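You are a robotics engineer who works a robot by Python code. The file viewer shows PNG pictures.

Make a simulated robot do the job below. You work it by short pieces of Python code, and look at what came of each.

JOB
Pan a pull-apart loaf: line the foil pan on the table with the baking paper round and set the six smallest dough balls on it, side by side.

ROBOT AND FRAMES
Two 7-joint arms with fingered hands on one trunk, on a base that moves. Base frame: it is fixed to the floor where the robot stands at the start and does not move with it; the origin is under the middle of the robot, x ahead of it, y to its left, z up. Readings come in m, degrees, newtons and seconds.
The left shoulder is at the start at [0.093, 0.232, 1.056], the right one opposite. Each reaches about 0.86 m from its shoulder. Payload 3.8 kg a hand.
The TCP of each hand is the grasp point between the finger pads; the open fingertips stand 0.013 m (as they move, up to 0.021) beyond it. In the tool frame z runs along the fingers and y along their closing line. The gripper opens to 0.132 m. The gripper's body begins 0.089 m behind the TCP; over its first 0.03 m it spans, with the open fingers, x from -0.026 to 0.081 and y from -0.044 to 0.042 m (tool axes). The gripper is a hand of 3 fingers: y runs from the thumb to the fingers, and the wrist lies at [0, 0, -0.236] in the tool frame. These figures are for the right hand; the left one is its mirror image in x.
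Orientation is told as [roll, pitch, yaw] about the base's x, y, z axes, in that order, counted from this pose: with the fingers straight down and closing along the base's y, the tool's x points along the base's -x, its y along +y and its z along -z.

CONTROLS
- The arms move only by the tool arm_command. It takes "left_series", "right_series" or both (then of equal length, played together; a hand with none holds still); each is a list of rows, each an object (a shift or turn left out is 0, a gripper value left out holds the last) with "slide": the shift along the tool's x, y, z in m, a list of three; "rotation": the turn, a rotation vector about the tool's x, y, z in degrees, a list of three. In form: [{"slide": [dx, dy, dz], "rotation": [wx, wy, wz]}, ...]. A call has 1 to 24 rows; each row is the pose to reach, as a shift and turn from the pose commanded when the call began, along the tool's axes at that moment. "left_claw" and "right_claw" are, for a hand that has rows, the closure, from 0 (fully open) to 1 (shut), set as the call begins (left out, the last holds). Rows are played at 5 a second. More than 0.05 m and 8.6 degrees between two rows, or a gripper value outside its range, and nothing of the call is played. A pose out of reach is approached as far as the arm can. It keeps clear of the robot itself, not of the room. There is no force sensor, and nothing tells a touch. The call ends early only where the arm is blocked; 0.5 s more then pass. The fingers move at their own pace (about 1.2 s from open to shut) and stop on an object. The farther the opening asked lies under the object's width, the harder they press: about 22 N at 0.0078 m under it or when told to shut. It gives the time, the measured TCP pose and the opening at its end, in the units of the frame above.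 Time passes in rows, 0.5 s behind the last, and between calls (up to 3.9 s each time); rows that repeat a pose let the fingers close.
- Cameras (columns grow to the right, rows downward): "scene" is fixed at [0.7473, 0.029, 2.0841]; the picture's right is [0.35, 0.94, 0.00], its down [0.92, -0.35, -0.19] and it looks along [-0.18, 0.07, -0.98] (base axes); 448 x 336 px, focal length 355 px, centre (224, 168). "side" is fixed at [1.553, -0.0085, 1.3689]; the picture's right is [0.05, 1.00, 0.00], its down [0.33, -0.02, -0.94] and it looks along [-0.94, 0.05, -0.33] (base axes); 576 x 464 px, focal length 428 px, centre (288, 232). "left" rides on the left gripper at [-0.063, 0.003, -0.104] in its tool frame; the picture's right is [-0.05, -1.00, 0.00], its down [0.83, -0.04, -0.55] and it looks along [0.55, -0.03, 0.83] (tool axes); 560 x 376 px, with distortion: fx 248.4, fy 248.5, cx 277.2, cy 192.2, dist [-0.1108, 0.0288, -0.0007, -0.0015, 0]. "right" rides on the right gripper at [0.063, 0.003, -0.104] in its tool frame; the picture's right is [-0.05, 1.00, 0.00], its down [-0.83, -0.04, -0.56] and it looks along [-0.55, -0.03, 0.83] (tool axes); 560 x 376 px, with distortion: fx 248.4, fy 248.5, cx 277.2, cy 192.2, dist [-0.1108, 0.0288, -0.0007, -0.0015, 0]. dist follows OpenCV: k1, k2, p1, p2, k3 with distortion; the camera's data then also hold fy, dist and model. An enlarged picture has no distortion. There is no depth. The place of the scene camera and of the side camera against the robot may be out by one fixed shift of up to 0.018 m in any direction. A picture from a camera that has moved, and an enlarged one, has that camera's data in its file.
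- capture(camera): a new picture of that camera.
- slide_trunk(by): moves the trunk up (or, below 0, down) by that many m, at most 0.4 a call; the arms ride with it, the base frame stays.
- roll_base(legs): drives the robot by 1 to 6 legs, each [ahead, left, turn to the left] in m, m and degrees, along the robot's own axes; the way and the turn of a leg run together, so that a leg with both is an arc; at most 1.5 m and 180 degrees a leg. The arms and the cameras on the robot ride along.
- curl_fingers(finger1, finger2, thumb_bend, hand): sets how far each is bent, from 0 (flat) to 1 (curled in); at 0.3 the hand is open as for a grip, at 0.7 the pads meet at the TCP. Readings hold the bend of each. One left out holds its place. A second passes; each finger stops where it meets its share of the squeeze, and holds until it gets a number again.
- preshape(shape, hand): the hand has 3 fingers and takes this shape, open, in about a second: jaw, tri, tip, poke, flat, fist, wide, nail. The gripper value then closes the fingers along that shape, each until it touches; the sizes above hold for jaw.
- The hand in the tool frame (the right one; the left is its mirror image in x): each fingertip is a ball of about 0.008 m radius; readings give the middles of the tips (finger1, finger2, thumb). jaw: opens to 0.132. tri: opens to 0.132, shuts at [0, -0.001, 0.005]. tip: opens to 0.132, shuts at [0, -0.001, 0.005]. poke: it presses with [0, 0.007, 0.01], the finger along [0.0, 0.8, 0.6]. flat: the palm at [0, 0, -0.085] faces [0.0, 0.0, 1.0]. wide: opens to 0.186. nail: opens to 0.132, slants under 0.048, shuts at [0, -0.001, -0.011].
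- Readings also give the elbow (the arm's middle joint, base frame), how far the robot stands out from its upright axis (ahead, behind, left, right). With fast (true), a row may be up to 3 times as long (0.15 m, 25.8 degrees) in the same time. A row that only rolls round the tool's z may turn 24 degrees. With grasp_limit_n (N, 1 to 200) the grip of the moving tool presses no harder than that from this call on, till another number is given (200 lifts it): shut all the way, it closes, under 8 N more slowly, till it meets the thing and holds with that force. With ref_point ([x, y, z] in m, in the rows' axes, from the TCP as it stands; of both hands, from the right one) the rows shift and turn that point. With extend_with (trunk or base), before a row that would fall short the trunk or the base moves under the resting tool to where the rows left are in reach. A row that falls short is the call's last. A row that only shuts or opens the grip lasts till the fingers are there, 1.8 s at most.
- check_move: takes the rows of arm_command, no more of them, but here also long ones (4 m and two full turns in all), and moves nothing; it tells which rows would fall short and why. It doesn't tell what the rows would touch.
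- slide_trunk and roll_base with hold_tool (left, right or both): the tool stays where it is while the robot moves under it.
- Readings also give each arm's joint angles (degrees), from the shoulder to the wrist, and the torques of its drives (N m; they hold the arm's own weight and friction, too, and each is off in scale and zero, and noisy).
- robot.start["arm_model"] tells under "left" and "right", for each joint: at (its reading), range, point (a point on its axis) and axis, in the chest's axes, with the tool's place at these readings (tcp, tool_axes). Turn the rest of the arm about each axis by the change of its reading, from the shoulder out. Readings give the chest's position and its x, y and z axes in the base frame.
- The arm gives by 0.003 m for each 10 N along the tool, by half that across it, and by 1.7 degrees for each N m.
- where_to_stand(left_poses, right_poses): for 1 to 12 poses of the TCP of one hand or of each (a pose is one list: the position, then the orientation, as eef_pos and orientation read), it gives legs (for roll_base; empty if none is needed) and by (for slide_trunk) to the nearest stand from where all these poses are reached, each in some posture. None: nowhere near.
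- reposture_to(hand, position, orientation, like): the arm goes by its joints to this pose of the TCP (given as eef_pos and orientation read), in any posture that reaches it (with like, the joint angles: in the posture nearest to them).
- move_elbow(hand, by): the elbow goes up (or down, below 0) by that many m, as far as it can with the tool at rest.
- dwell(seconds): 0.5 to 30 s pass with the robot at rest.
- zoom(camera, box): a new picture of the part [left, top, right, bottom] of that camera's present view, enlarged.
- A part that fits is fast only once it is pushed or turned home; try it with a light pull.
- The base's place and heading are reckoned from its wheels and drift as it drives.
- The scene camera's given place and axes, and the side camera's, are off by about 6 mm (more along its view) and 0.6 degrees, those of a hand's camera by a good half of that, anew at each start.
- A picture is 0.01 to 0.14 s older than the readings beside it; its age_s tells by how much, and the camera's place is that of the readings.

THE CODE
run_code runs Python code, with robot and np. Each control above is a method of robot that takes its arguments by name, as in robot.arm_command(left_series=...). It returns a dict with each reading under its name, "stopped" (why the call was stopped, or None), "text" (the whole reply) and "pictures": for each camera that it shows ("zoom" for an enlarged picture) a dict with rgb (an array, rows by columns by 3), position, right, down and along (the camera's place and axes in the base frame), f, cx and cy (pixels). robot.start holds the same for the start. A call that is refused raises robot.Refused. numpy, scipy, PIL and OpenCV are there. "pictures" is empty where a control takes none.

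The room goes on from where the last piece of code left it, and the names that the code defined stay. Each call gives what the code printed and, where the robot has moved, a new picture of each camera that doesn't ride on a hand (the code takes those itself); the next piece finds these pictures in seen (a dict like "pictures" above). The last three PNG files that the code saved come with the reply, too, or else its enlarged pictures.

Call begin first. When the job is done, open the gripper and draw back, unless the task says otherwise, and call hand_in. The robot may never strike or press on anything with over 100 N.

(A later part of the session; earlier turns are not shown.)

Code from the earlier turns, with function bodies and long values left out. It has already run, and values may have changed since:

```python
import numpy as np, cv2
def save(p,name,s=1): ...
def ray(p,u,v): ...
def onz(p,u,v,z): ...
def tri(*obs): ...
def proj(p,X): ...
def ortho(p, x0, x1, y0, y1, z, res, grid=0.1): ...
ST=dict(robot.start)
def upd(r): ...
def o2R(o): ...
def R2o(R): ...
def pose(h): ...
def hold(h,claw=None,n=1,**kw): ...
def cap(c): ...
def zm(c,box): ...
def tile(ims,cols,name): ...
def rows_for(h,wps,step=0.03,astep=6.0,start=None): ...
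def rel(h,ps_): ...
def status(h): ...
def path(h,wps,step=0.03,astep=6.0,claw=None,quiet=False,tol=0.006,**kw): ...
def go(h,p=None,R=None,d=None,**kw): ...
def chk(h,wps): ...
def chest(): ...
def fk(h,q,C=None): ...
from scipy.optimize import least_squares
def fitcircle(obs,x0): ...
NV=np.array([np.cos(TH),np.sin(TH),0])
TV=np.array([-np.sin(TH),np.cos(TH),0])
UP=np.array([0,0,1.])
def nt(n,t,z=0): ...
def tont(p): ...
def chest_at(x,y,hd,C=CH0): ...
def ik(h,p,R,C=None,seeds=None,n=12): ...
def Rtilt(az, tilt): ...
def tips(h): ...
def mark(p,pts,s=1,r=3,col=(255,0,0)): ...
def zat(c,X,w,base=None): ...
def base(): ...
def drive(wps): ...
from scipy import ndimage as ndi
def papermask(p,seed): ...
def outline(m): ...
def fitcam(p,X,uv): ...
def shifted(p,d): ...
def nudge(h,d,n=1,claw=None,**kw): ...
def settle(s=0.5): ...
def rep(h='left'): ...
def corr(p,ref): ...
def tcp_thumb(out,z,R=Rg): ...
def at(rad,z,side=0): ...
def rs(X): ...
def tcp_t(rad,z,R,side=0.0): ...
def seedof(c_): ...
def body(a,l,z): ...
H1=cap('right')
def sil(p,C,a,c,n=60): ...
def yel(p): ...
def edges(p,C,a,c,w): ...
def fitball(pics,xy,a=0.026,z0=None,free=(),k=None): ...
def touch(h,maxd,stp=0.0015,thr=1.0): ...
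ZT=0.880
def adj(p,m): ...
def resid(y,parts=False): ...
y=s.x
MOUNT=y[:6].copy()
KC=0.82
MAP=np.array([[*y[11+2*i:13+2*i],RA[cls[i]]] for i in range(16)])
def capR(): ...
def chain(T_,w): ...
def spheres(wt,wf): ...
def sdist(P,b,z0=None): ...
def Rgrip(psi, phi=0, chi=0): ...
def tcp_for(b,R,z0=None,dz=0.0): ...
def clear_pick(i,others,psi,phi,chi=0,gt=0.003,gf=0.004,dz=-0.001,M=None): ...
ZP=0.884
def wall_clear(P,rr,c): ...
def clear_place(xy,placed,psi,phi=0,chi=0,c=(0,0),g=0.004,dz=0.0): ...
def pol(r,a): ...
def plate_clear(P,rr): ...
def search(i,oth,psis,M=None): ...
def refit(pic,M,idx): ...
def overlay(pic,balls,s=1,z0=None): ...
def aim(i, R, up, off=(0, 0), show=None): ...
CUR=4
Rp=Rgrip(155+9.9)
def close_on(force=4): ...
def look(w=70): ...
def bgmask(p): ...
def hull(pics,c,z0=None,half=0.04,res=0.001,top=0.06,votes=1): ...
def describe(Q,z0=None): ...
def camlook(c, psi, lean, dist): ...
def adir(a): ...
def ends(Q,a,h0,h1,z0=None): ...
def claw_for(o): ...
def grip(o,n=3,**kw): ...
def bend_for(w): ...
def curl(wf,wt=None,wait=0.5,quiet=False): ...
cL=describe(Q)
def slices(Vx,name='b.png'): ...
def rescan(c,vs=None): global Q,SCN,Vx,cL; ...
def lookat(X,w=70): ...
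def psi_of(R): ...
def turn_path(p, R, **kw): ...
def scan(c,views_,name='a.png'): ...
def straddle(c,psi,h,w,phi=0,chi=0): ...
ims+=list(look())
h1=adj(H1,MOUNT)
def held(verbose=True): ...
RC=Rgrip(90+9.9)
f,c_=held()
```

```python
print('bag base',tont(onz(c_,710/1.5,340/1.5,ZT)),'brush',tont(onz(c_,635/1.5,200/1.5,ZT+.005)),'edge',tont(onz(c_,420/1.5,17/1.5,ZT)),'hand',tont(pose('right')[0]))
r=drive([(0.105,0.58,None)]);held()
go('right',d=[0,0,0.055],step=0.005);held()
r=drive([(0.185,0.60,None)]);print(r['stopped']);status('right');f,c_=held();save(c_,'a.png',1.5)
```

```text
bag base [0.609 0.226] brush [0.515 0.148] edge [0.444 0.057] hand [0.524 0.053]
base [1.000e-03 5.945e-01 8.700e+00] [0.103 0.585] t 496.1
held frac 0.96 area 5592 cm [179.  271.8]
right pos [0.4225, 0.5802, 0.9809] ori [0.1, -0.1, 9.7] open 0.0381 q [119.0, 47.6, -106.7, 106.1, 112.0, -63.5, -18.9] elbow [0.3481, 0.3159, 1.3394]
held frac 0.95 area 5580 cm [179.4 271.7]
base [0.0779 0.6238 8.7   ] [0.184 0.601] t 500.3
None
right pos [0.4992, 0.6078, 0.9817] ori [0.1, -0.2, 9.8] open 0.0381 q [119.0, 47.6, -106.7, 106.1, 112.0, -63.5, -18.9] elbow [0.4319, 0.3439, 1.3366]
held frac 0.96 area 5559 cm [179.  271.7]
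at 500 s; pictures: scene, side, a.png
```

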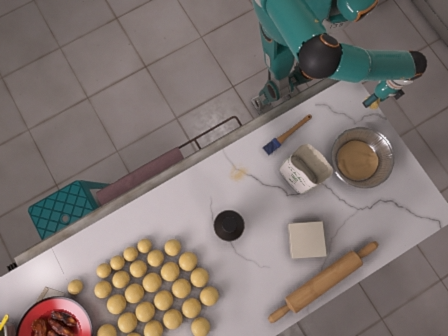

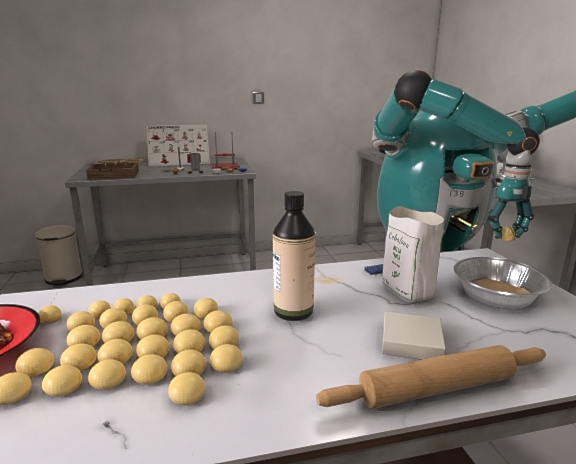

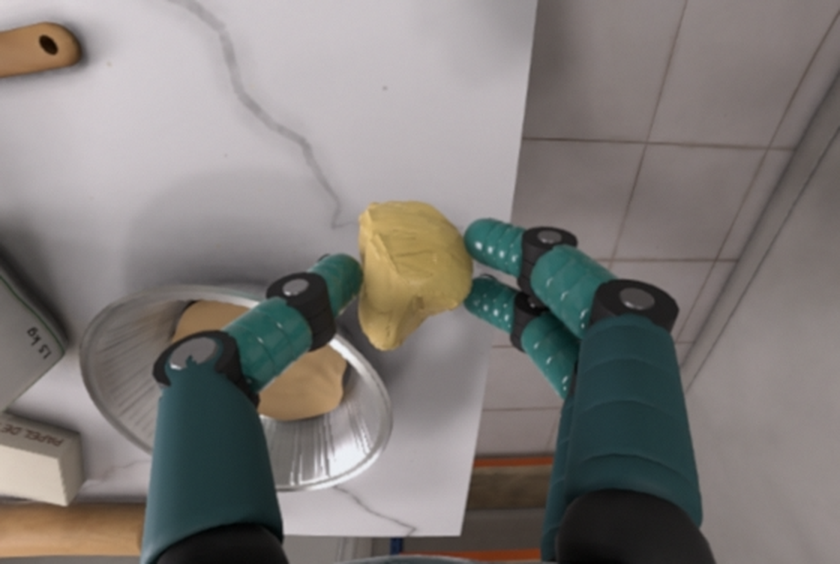

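```python
go('right',nt(0.725,0.40,0.98),step=0.008);settle();f,c_=held()
def ring(c,r,z,n=120):
    a=np.linspace(0,2*np.pi,n,endpoint=False);return np.stack([c[0]+r*np.cos(a),c[1]+r*np.sin(a),np.full(n,z)],1)
def fitpan(pic,c,rng=0.02,r=0.101,z=0.936):
    x=pic['rgb'].astype(float);G=cv2.GaussianBlur(x.mean(2),(0,0),0.7);mx=x.max(2);sat=(mx-x.min(2))/(mx+1)
    bad=ndi.binary_dilation((sat>0.3)|(mx<45),iterations=3)
    def score(cc):
        a=proj(pic,ring(cc,r+0.0012,z));b=proj(pic,ring(cc,r-0.0012,z));ok=(a[:,0]>1)&(a[:,0]<558)&(a[:,1]>1)&(a[:,1]<374)
        a=a[ok];b=b[ok];w=~bad[a[:,1].astype(int),a[:,0].astype(int)]
        g=np.abs(ndi.map_coordinates(G,[a[:,1]-.5,a[:,0]-.5],order=1)-ndi.map_coordinates(G,[b[:,1]-.5,b[:,0]-.5],order=1))
        return (np.minimum(g,25)*w).sum()
    c=np.array(c[:2],float)
    for st,k in ((0.002,int(rng/0.002)),(0.0005,4)):
        cand=[c+[i*st,j*st] for i in range(-k,k+1) for j in range(-k,k+1)];sc_=[score(q) for q in cand];c=cand[int(np.argmax(sc_))]
    return c,max(sc_)
def showpan(pic,c,balls=(),name='a.png'):
    im=overlay(pic,balls,2,z0=ZP);im=mark((pic,im),ring(c,0.101,0.936,70),2,r=2);im=mark((pic,im),ring(c,0.069,0.883,50),2,r=2,col=(0,255,0));im.save(name)
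PC,s_=fitpan(c_,nt(0.725,0.40));print(PC,tont(PC),s_);showpan(c_,PC)
```

```text
right pos [0.6482, 0.5194, 0.9793] ori [0.1, -0.1, 9.8] open 0.0381 q [109.9, 50.5, -106.5, 77.1, 115.5, -71.5, -50.0] elbow [0.4437, 0.3138, 1.295]
held frac 0.94 area 20799 cm [123.3 259.5]
[0.65043262 0.50169233] [0.727 0.382] 1620.5856567275373
at 506 s; pictures: scene, side, a.png
```

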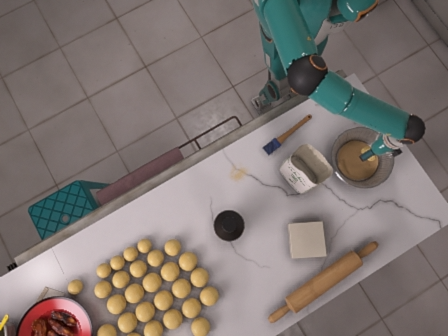

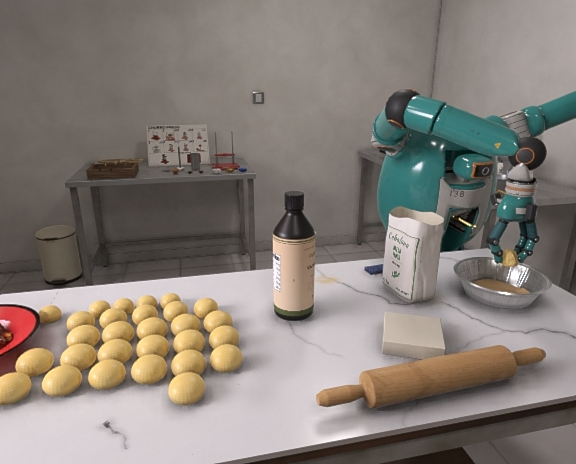

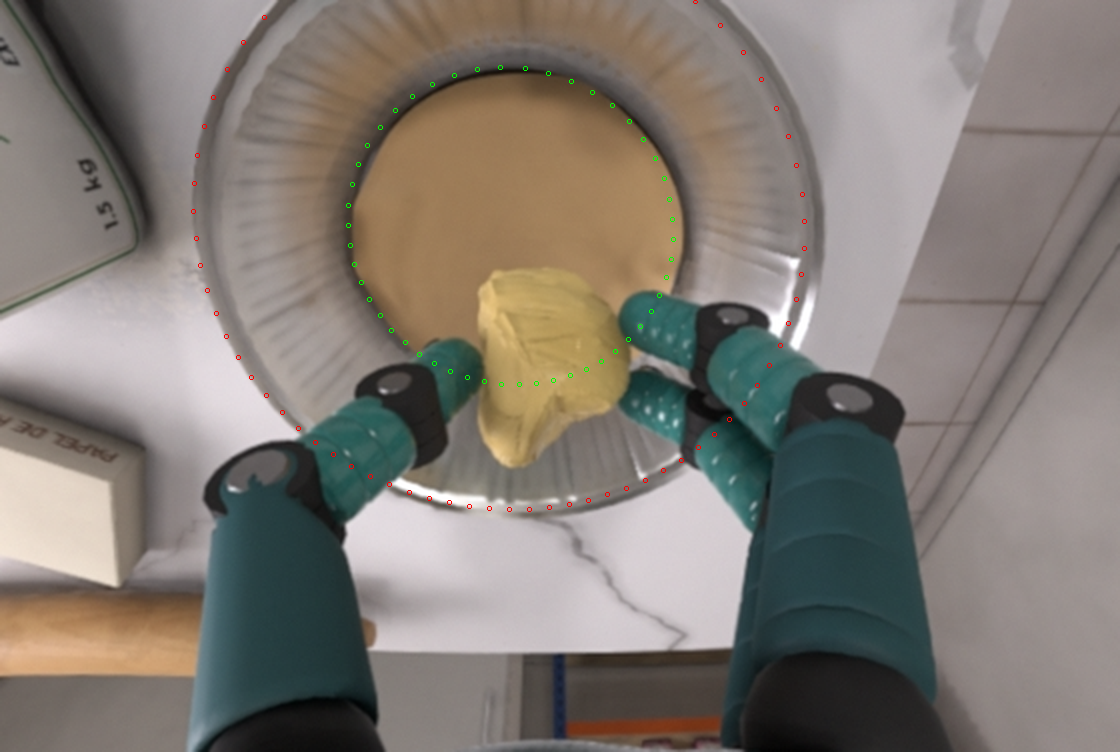

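```python
res=[]
for r_ in (0.102,0.103,0.104,0.105,0.106):
    cc,s_=fitpan(c_,PC,0.006,r=r_);print(r_,cc.round(4),round(s_));res.append((s_,r_,cc))
pts=np.array([(193,205),(222,70),(258,15),(206,310),(262,402),(400,497),(520,514),(640,490),(810,335),(824,220),(800,100),(722,0)])/2
P=np.array([onz(c_,u,v,0.936) for u,v in pts]);s=least_squares(lambda x:np.hypot(P[:,0]-x[0],P[:,1]-x[1])-x[2],[.65,.5,.1]);print(s.x.round(4),s.fun.round(4))
RR=float(s.x[2]);PC=s.x[:2]
def showpan(pic,c,balls=(),name='a.png'):
    im=overlay(pic,balls,2,z0=ZP);im=mark((pic,im),ring(c,RR,0.936,70),2,r=2);im=mark((pic,im),ring(c,0.07,0.883,50),2,r=2,col=(0,255,0));im.save(name)
showpan(c_,PC)
p,R=pose('right');print('piece centre in tool approx',R.T@(onz(c_,546/2,360/2,p[2]+0.002)-p))
```

```text
0.102 [0.6544 0.5042] 1593
0.103 [0.6534 0.5032] 1658
0.104 [0.6524 0.5052] 1775
0.105 [0.6514 0.5047] 1848
0.106 [0.6524 0.5052] 1721
[0.651  0.5044 0.1052] [-0.0013 -0.0008 -0.0007  0.0015  0.0016  0.0013 -0.002  -0.0022  0.0027
 -0.0002  0.0006 -0.0007]
piece centre in tool approx [ 0.00511423 -0.00214837 -0.00201268]
at 506 s; pictures: a.png
```

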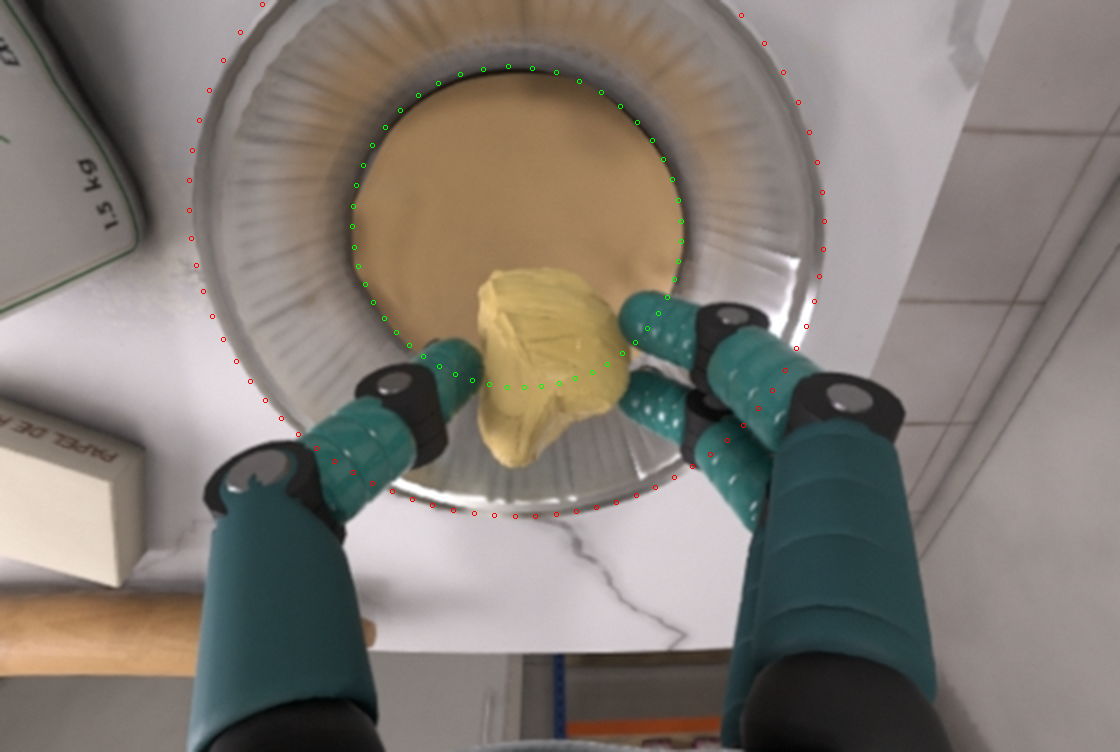

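```python
RR=0.105
p,R=pose('right');tg=np.array([PC[0],PC[1],0.93])-R@[0.002,-0.001,0]
nudge('right',tg-p,n=10);settle();f,c_=held()
PC,s_=fitpan(c_,PC,0.006,r=RR);print(PC,s_)
p,R=pose('right');tg=np.array([PC[0],PC[1],0.9015])-R@[0.002,-0.001,0]
nudge('right',tg-p,n=10);settle();rep('right');f,c_=held();showpan(c_,PC)
save(zat('side',[0.665,0.544,0.92],110),'b.png')
```

```text
held frac 1.00 area 26015 cm [123.7 273. ]
[0.65297925 0.50485564] 1800.0
[0.6561, 0.5065, 0.9028] [0.1, -0.1, 9.7] tipz [0.898  0.8979 0.8979] [[0.012, 0.0249, 0.0048], [-0.0114, 0.0252, 0.005], [0.0006, -0.0261, 0.0049]] [17.82, 4.88, 5.0, -1.88, 0.18, -0.03, -0.04]
held frac 1.00 area 32211 cm [124.3 272.6]
at 511 s; pictures: scene, side, a.png, b.png
```

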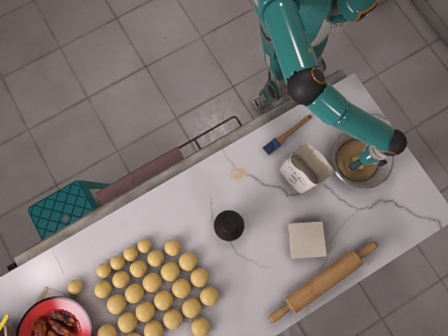

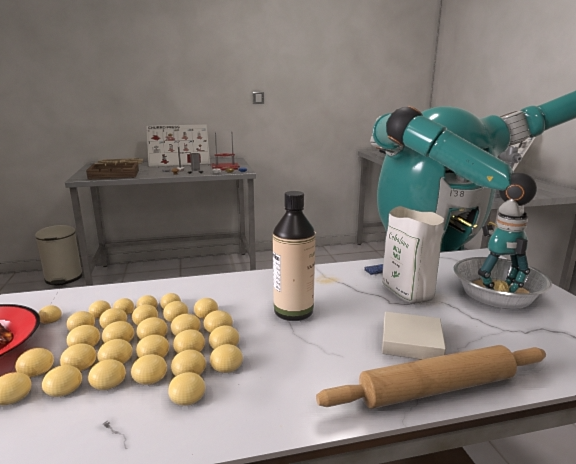

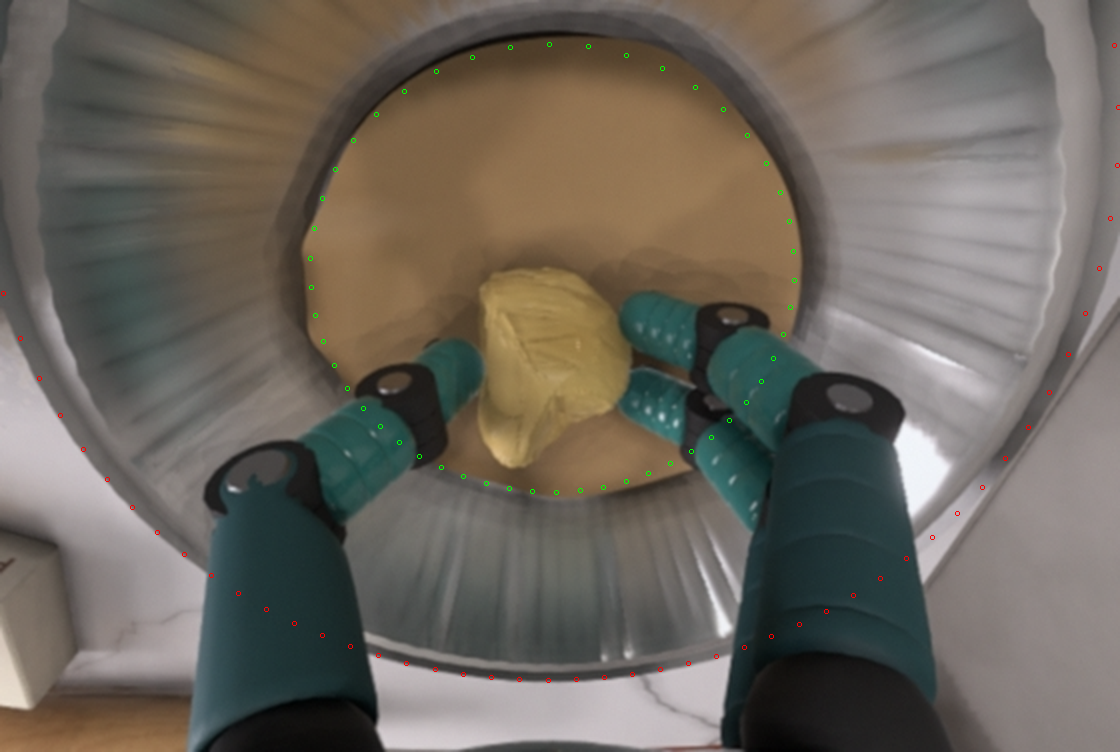

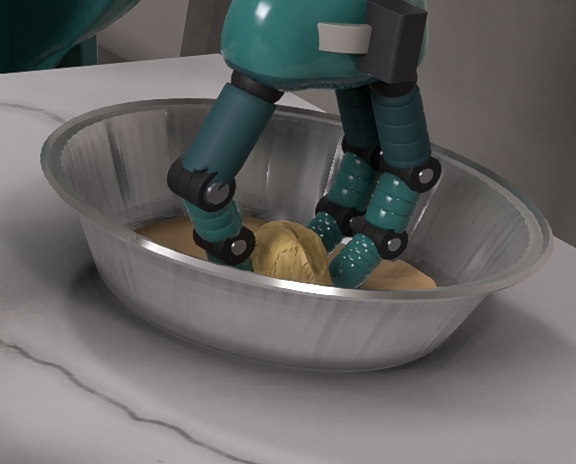

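```python
nudge('right',[-0.001,-0.001,-0.002],n=2)
curl(0.030,wait=0.5);curl(0.037,wait=0.5)
nudge('right',[0,0,0.075],n=10);settle(1.0)
c_=capR();PC,s_=fitpan(c_,PC,0.006,r=RR);print(PC,s_);showpan(c_,PC,[[PC[0],PC[1],0.0225]])
go('right',nt(0.60,0.44,1.0),step=0.02);settle()
tile([zat('scene',[0.665,0.544,0.90],75),zat('side',[0.665,0.544,0.92],110)],2,'b.png')
```

```text
asked 0.03 0.03 opening 0.0454 [[0.0115, 0.0284, 0.0049], [-0.0121, 0.0292, 0.0054], [0.0001, -0.03, 0.0039]] [0.57, 0.57, 0.57]
asked 0.037 0.037 opening 0.0621 [[0.0119, 0.037, 0.0051], [-0.0117, 0.0361, 0.0055], [0.0002, -0.0394, 0.0043]] [0.52, 0.52, 0.52]
[0.65197925 0.50485564] 1673.8812683450474
right pos [0.5148, 0.537, 1.0003] ori [0.2, -0.2, 9.6] open 0.0625 q [119.2, 60.0, -107.6, 110.4, 111.4, -66.6, -26.4] elbow [0.4053, 0.2777, 1.3441]
at 520 s; pictures: scene, side, a.png, b.png
```

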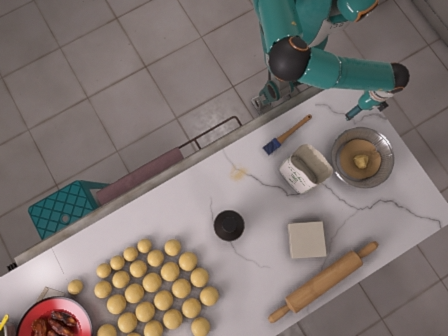

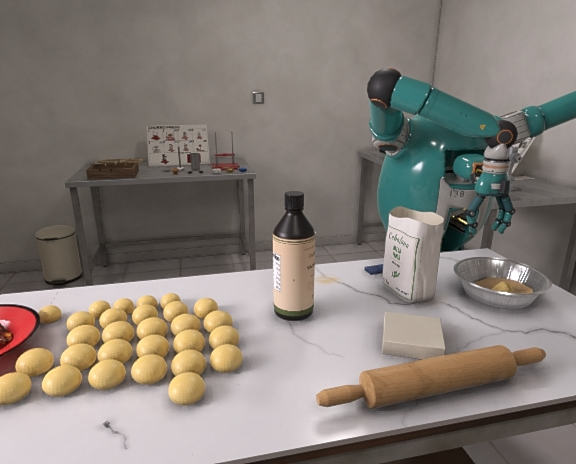

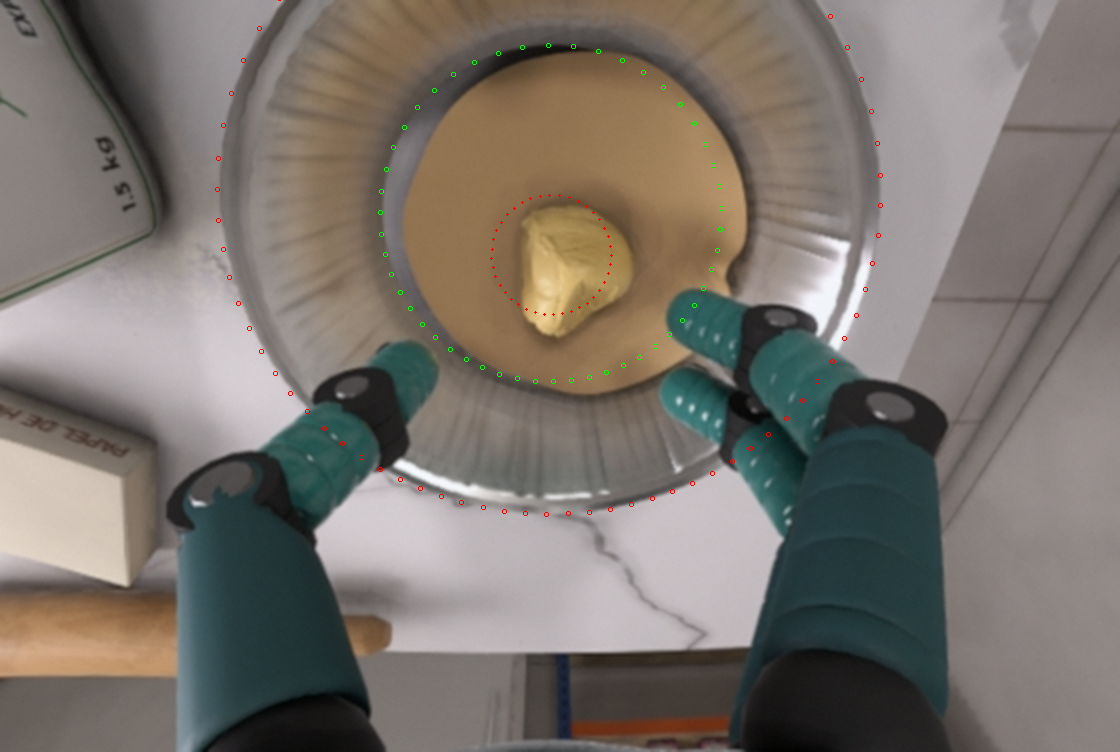

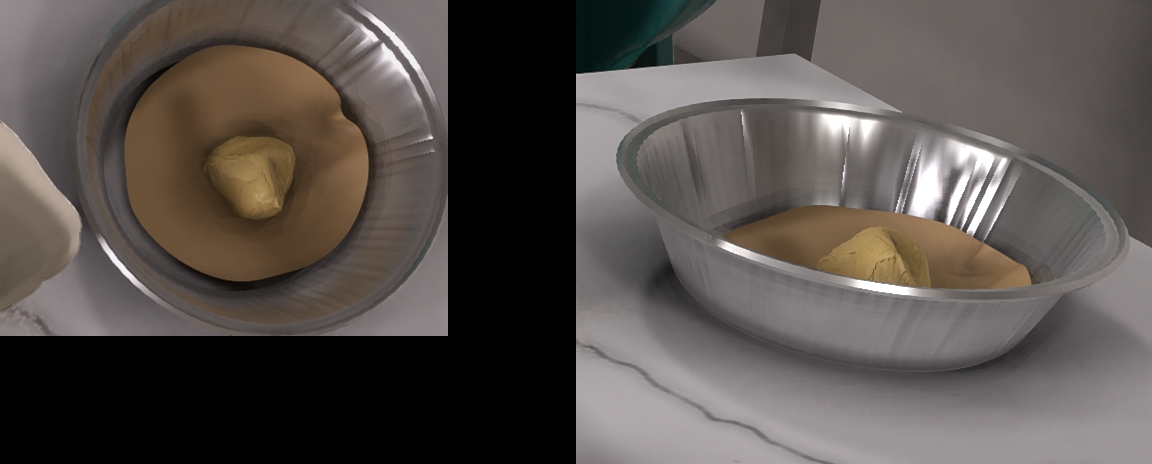

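```python
pp=np.array([(404,212),(420,150),(460,95),(520,60),(585,51),(420,290),(500,372),(580,394),(650,378)])/2
P=np.array([onz(c_,u,v,0.887) for u,v in pp]);s=least_squares(lambda x:np.hypot(P[:,0]-x[0],P[:,1]-x[1])-x[2],[.65,.5,.07]);print(s.x.round(4),s.fun.round(4),'offset n,t',tont(s.x[:2]-PC))
PCv=np.array([PC[0],PC[1],0])
R=Rgrip(80+9.9,-6);ax=adir(80)
curl(0.046,wait=0.5)
th_=np.array(ST['right_fingertips'])[2]
g=PCv-ax*0.034+UP*0.904-R@th_
path('right',[(g+UP*0.075,R)],step=0.02);settle()
nudge('right',g+UP*0.03-pose('right')[0],n=4);settle()
nudge('right',g-pose('right')[0],n=5);settle();rep('right');c_=capR();showpan(c_,PC)
```

```text
[0.6527 0.5175 0.0715] [ 0.0007  0.0007  0.0007 -0.0001 -0.0011 -0.0006 -0.0015  0.0009  0.0005] offset n,t [0.003 0.012]
asked 0.046 0.046 opening 0.0778 [[0.0122, 0.0468, 0.0052], [-0.0121, 0.0463, 0.0052], [-0.0001, -0.047, 0.0038]] [0.47, 0.47, 0.48]
right pos [0.6518, 0.5157, 0.9868] ori [6.2, 0.0, -0.1] open 0.0779 q [109.1, 53.8, -105.5, 77.0, 119.3, -68.9, -44.7] elbow [0.4342, 0.2992, 1.2945]
[0.6509, 0.5164, 0.9131] [6.0, -0.1, -0.1] tipz [0.9128 0.9128 0.9044] [[0.0122, 0.0468, 0.0052], [-0.0121, 0.0463, 0.0052], [-0.0001, -0.047, 0.0038]] [17.09, 3.86, 5.1, -1.69, 0.25, 0.05, -0.02]
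at 528 s; pictures: scene, side, a.png
```

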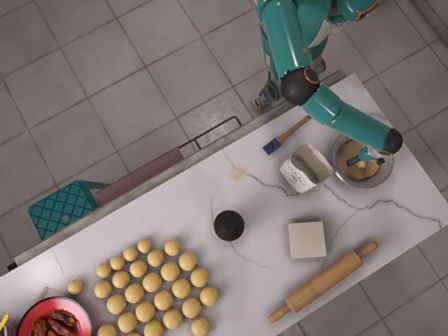

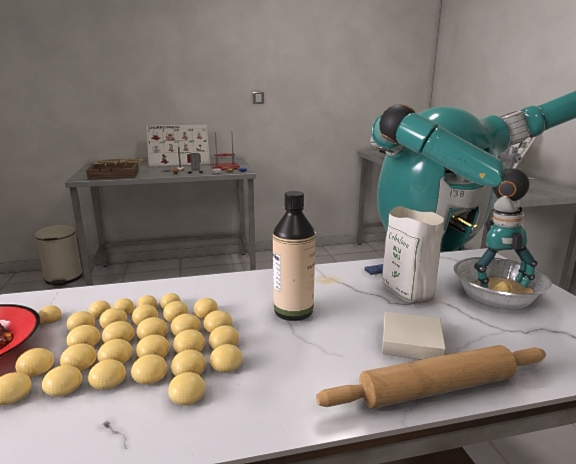

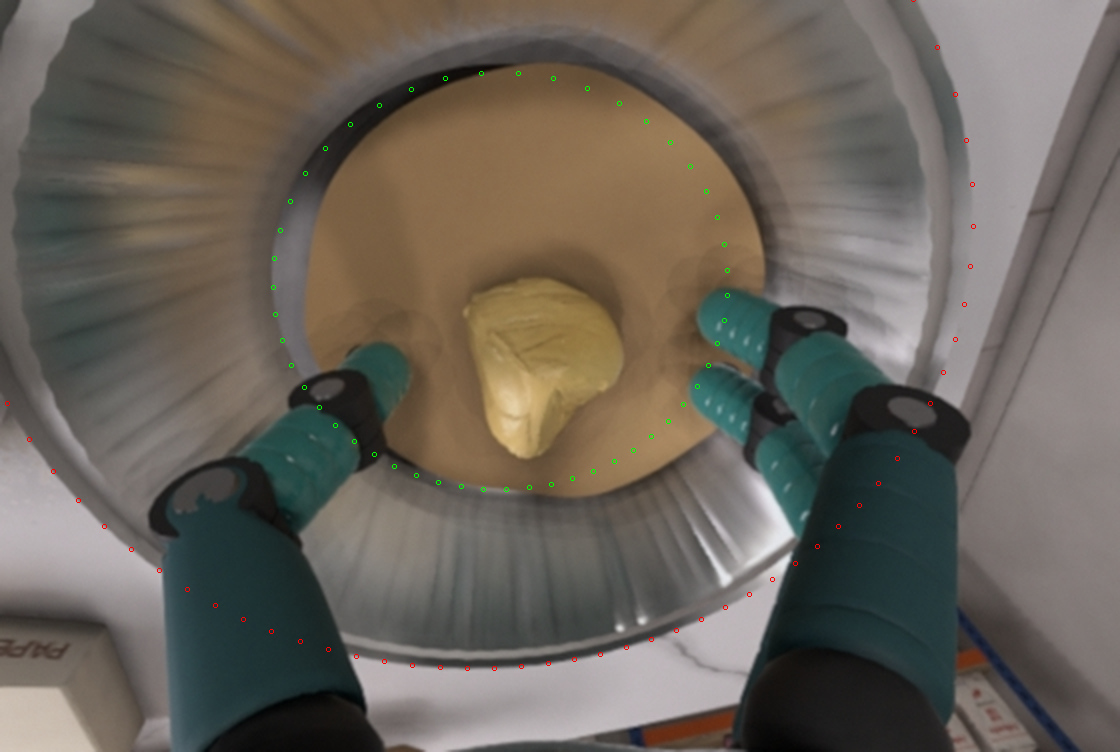

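```python
print(touch('right',0.016,stp=0.001,thr=0.9));rep('right')
c_=capR();showpan(c_,PC)
```

```text
0.911 [0.9107 0.9107 0.9023] [-0.58  0.92 -0.06  0.04 -0.11  0.08  0.  ]
0.9099 [0.9096 0.9096 0.9012] [-0.12 -0.54  0.31 -0.12  0.09 -0.09 -0.06]
0.9091 [0.9088 0.9088 0.9004] [ 0.43  0.72 -0.22  0.25 -0.08  0.1   0.01]
0.9083 [0.908  0.908  0.8996] [ 0.09  0.49  0.14  0.03 -0.01  0.03 -0.01]
0.9076 [0.9073 0.9073 0.8989] [ 0.16 -0.1  -0.24  0.12  0.01  0.01  0.02]
0.9062 [0.9059 0.9059 0.8975] [ 0.15 -0.49  0.16 -0.32  0.02 -0.04 -0.03]
0.9057 [0.9054 0.9054 0.897 ] [-0.04 -0.72 -0.03 -0.06 -0.01 -0.02 -0.03]
0.9036 [0.9033 0.9033 0.8949] [-0.07 -0.22 -0.   -0.21 -0.02  0.01 -0.01]
0.9031 [0.9028 0.9028 0.8944] [ 0.06 -0.33 -0.05 -0.13  0.   -0.13  0.05]
0.903 [0.9027 0.9027 0.8943] [-1.2  -0.25 -0.27  0.12 -0.02  0.1   0.04]
True
[0.6512, 0.5184, 0.903] [6.0, -0.1, -0.1] tipz [0.9027 0.9027 0.8943] [[0.0122, 0.0468, 0.0052], [-0.0121, 0.0463, 0.0052], [-0.0001, -0.047, 0.0038]] [15.84, 3.7, 4.79, -1.75, 0.17, 0.2, -0.01]
at 532 s; pictures: scene, side, a.png
```

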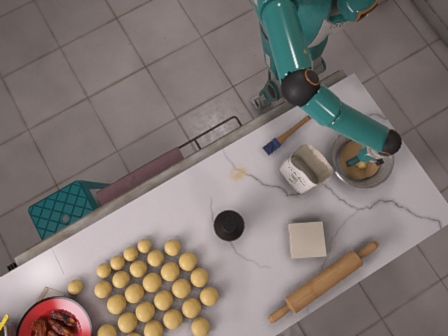

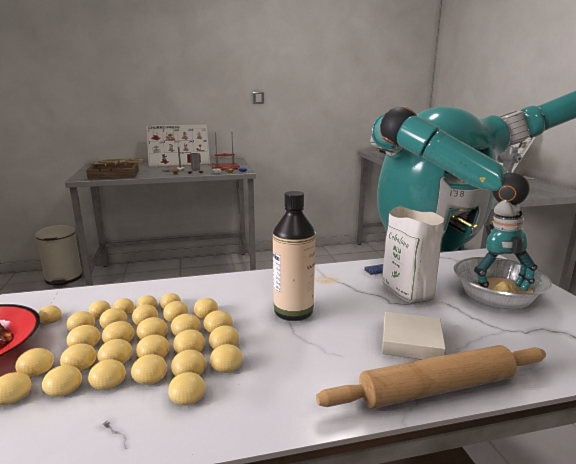

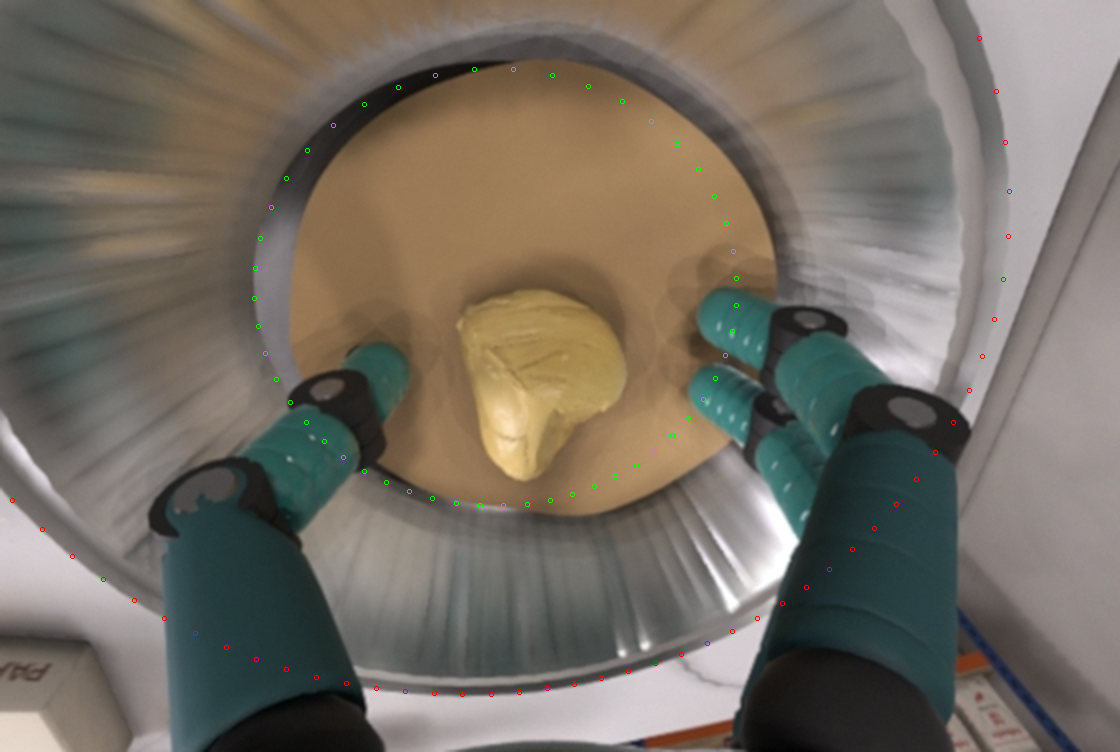

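```python
ZP=0.8855
nudge('right',-ax*0.0105,n=8);settle();rep('right')
c_=capR();showpan(c_,PC,name='a.png')
```

```text
[0.6518, 0.5071, 0.9025] [5.7, -0.1, -0.1] tipz [0.902  0.9019 0.8942] [[0.0122, 0.0468, 0.0052], [-0.0121, 0.0463, 0.0052], [0.0008, -0.0471, 0.0036]] [15.58, 4.07, 4.49, -1.4, 0.32, 0.11, -0.05]
at 535 s; pictures: scene, side, a.png
```

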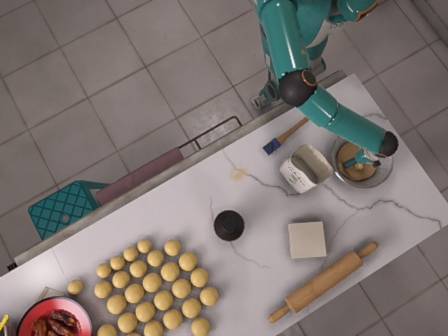

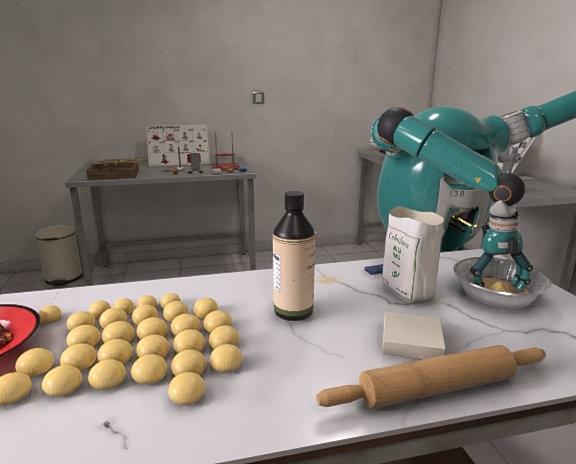

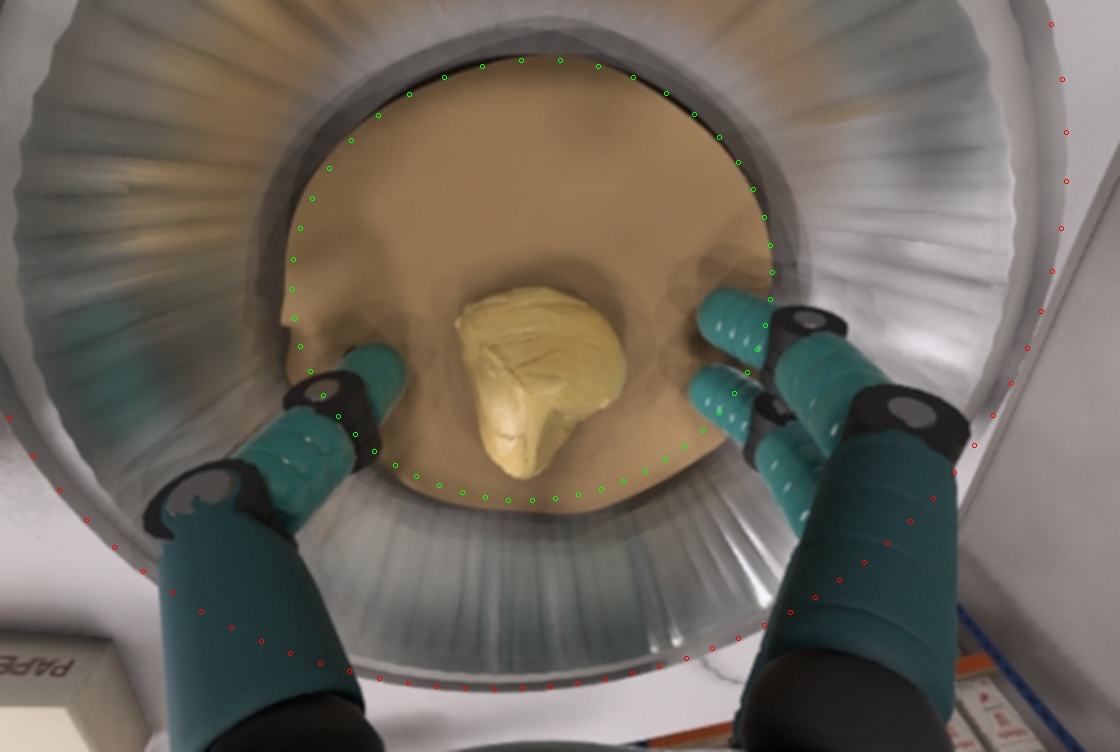

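```python
nudge('right',ax*0.001,n=1)
nudge('right',[0,0,0.07],n=8);settle(1.0)
c_=capR();PC,s_=fitpan(c_,PC,0.006,r=RR);print(PC,s_);showpan(c_,PC,[[PC[0],PC[1],0.0225]])
path('right',[(nt(0.60,0.48,1.0),RC)],step=0.02);settle()
tile([zat('scene',[0.665,0.544,0.90],75),zat('side',[0.665,0.544,0.92],110)],2,'b.png')
```

```text
[0.65347925 0.50335564] 1889.2938166157232
right pos [0.5076, 0.5755, 1.0003] ori [0.2, 0.1, 9.8] open 0.0786 q [120.2, 53.7, -106.8, 107.9, 113.2, -66.0, -23.1] elbow [0.4174, 0.3127, 1.3461]
at 541 s; pictures: scene, side, a.png, b.png
```

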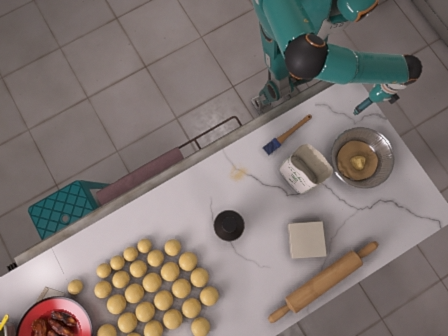

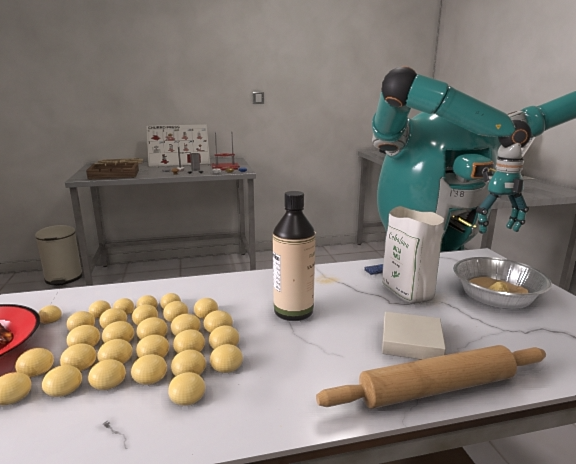

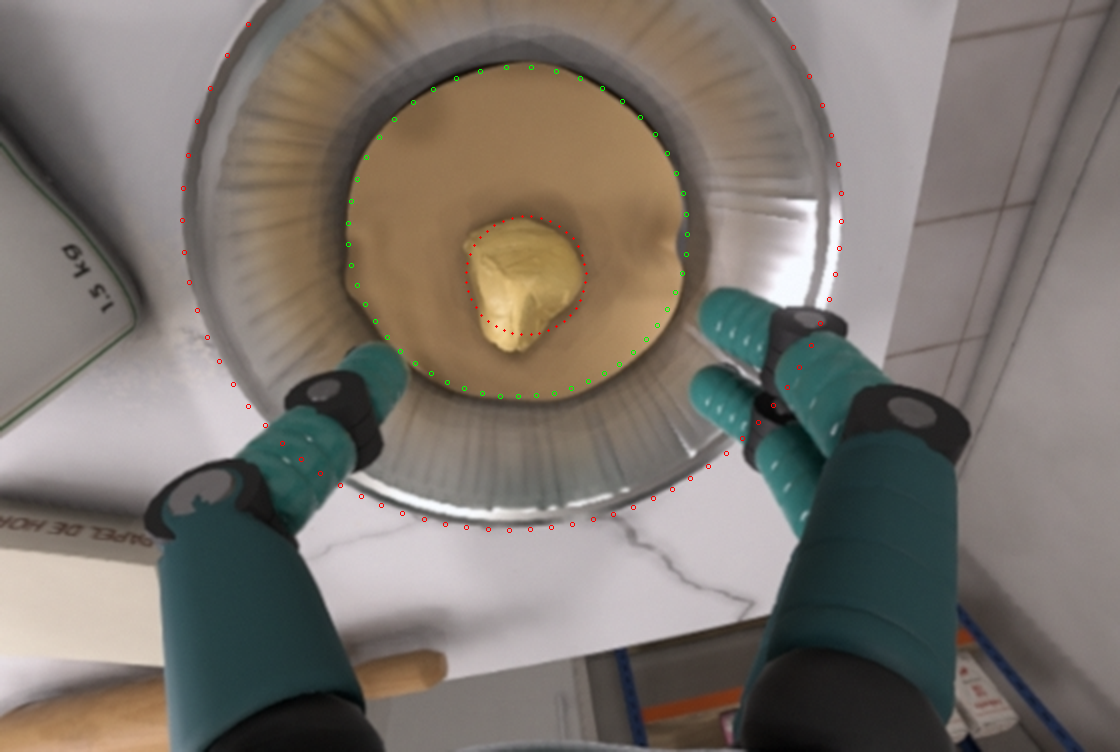

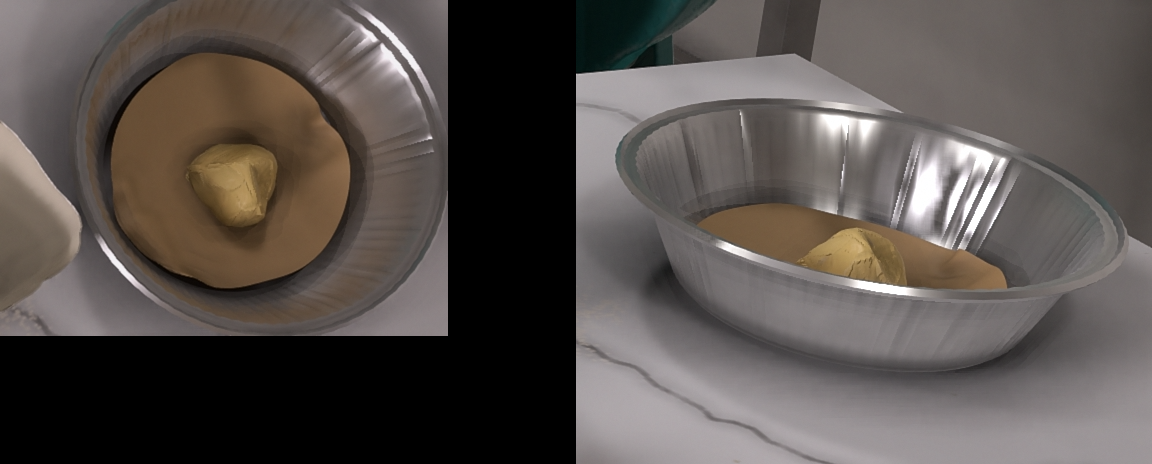

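```python
def to_balls():
    path('right',[(body(0.405,-0.10,1.0),Rgrip(90+base()[2]))],step=0.03,quiet=True)
    drive([(0.105,0.56,None),(0.105,-0.20,None)])
LEFT=[0,1,2,3,5]
def relocate(show='a.png'):
    # find the shift and turn of the ball map in the present frame
    global MAP
    path('right',[(nt(0.60,-0.44,1.07),Rgrip(90+9.9))],claw=0.0,quiet=True,grasp_limit_n=20);settle(0.7)
    pic=capR();Y=yel(pic);idx=LEFT+list(range(6,16));C=MAP[idx,:2].mean(0)
    def tf(dx,dy,a):
        Rz=np.array([[np.cos(a),-np.sin(a)],[np.sin(a),np.cos(a)]]);M=MAP.copy();M[:,:2]=(M[:,:2]-C)@Rz.T+C+[dx,dy];return M
    B=(Y>35).astype(float);D=ndi.distance_transform_edt(B);best=None
    for dx in np.arange(-0.03,0.0301,0.003):
        for dy in np.arange(-0.03,0.0301,0.003):
            for a in np.radians([-2,0,2]):
                M=tf(dx,dy,a)[idx];uv=proj(pic,np.c_[M[:,:2],ZT+M[:,2]*KC]);sc_=ndi.map_coordinates(D,[uv[:,1],uv[:,0]],order=1).sum()
                if best is None or sc_>best[0]:best=(sc_,dx,dy,a)
    M=tf(*best[1:]);f=refit(pic,M,idx);ks=[j for j in f if f[j][1]>=30]
    s=least_squares(lambda x:np.concatenate([tf(*x)[j,:2]-f[j][0] for j in ks]),best[1:],loss='soft_l1',f_scale=0.001)
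    MAP=tf(*s.x);print('map shift',s.x[:2].round(4),'turn',np.degrees(s.x[2]).round(2),'resid mm',{j:round(float(np.linalg.norm(MAP[j,:2]-f[j][0]))*1000,1) for j in ks})
    overlay(pic,MAP[idx],2).save(show);return pic
to_balls();pic=relocate()
```

```text
base [ 0.13   -0.1854  7.    ] [ 0.096 -0.205] t 549.1
map shift [-0.0086 -0.0145] turn -1.18 resid mm {0: 1.0, 1: 0.5, 2: 0.4, 3: 1.3, 5: 2.2, 6: 1.5, 7: 1.0, 8: 0.3, 9: 0.5, 10: 1.2, 12: 1.1, 13: 0.9, 14: 0.5, 15: 1.3}
at 551 s; pictures: scene, side, a.png
```

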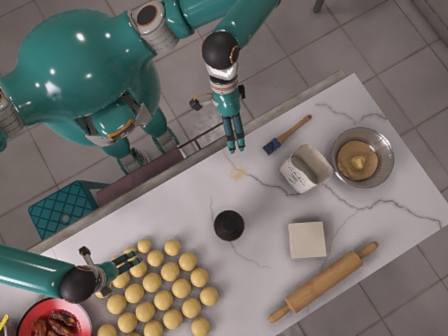

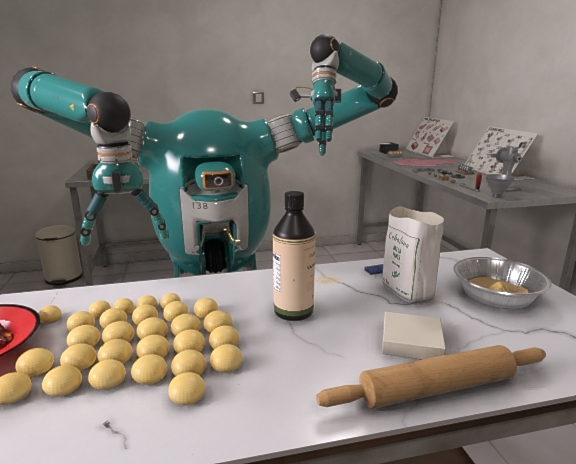

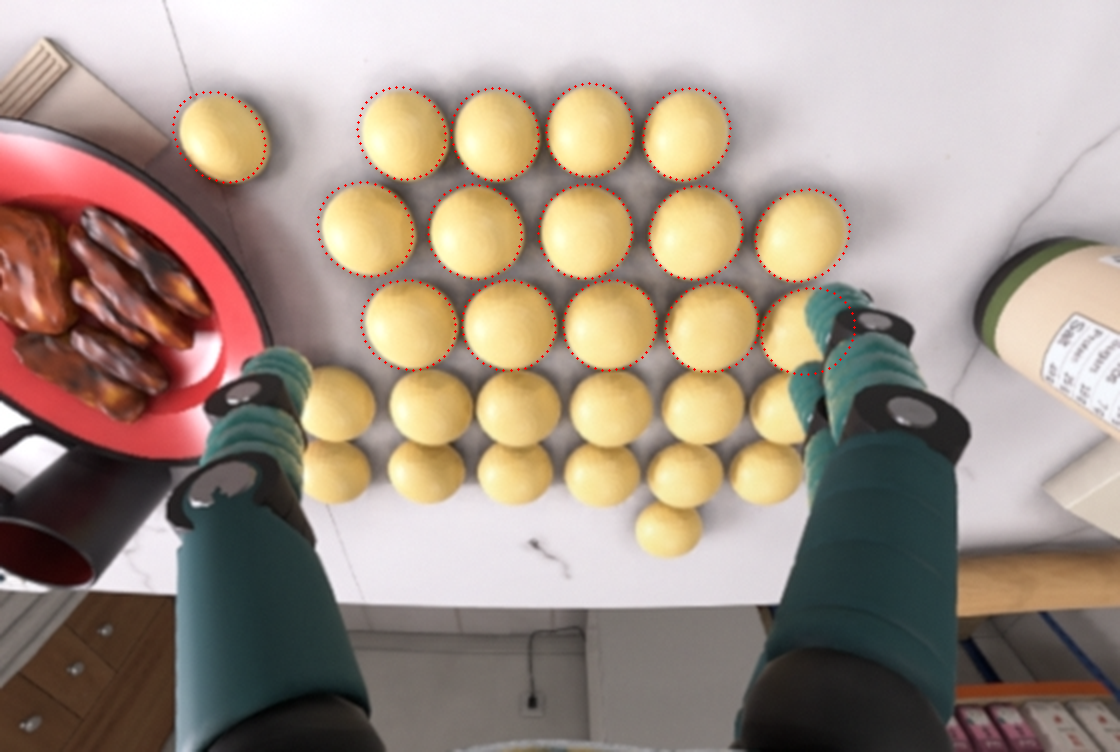

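```python
M0=np.array([[*y[11+2*i:13+2*i]] for i in range(16)])
d=M0[0]-M0[5];a0=np.arctan2(d[1],d[0])-np.pi/2-np.radians(0.2)
n0=np.array([np.cos(a0),np.sin(a0)]);t0_=np.array([-n0[1],n0[0]])
CAN=np.c_[(M0-M0[0])@n0+0.632,(M0-M0[0])@t0_-0.339];print(CAN.round(3)[:8])
ORG=np.zeros(3);THd=9.9
def nt(n,t,z=0): return ORG+n*NV+t*TV+z*UP
def tont(p): 
    q=np.array([p[0]-ORG[0],p[1]-ORG[1],0]);return np.round([q@NV,q@TV],3)
def G(psi,phi=0,chi=0): return Rgrip(psi+THd,phi,chi)
def set_frame(idx):
    global ORG,NV,TV,THd
    A=CAN[idx]-CAN[idx].mean(0);B=MAP[idx,:2]-MAP[idx,:2].mean(0)
    a=np.arctan2((A[:,0]*B[:,1]-A[:,1]*B[:,0]).sum(),(A*B).sum());THd=float(np.degrees(a))
    NV=np.array([np.cos(a),np.sin(a),0]);TV=np.array([-np.sin(a),np.cos(a),0]);c=CAN[idx].mean(0)
    ORG=np.r_[MAP[idx,:2].mean(0),0]-c[0]*NV-c[1]*TV;print('frame',ORG.round(3),round(THd,2),'base true',tont(base()),'heading',round(base()[2]-THd,1))
set_frame(list(range(6,16)))
def turn_path(p,R,**kw):
    p0,R0_=pose('right');d=(psi_of(R)-psi_of(R0_)+180)%360-180;q7=ST['right_joint angles'][6]
    d=min((d,d-360,d+360),key=lambda x:abs(q7-x))
    if abs(d)>120: return path('right',[((p0+p)/2,G(psi_of(R0_)+d/2)),(p,R)],**kw)
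    return path('right',[(p,R)],**kw)
def hover(i,psi,phi=0,w=0.035):
    global Rp,CUR
    CUR=i;Rp=G(psi,phi);g=tcp_for(MAP[i],Rp,dz=-0.001)
    turn_path(g+[0,0,0.09],Rp,claw=claw_for(2*w-0.0168),quiet=True,grasp_limit_n=20)
    path('right',[(g-Rp[:,2]*0.055,Rp)],quiet=True)
    d=aim(i,Rp,0.030);nudge('right',d,n=4)
    d=aim(i,Rp,0.030,show='a.png');print('left over',d.round(4));return d
d=hover(5,160)
```

```text
[[ 0.632 -0.339]
 [ 0.632 -0.39 ]
 [ 0.634 -0.439]
 [ 0.634 -0.487]
 [ 0.633 -0.537]
 [ 0.633 -0.587]
 [ 0.683 -0.264]
 [ 0.683 -0.327]]
frame [-0.044  0.006  0.   ] 6.09 base true [ 0.153 -0.208] heading 0.9
ball 5 moved by [ 0.0006 -0.0028] 60 0.00062
ball 5 moved by [-0.0007  0.0002] 60 0.00072
left over [ 0.0016 -0.0001 -0.0028]
at 557 s; pictures: scene, side, a.png
```

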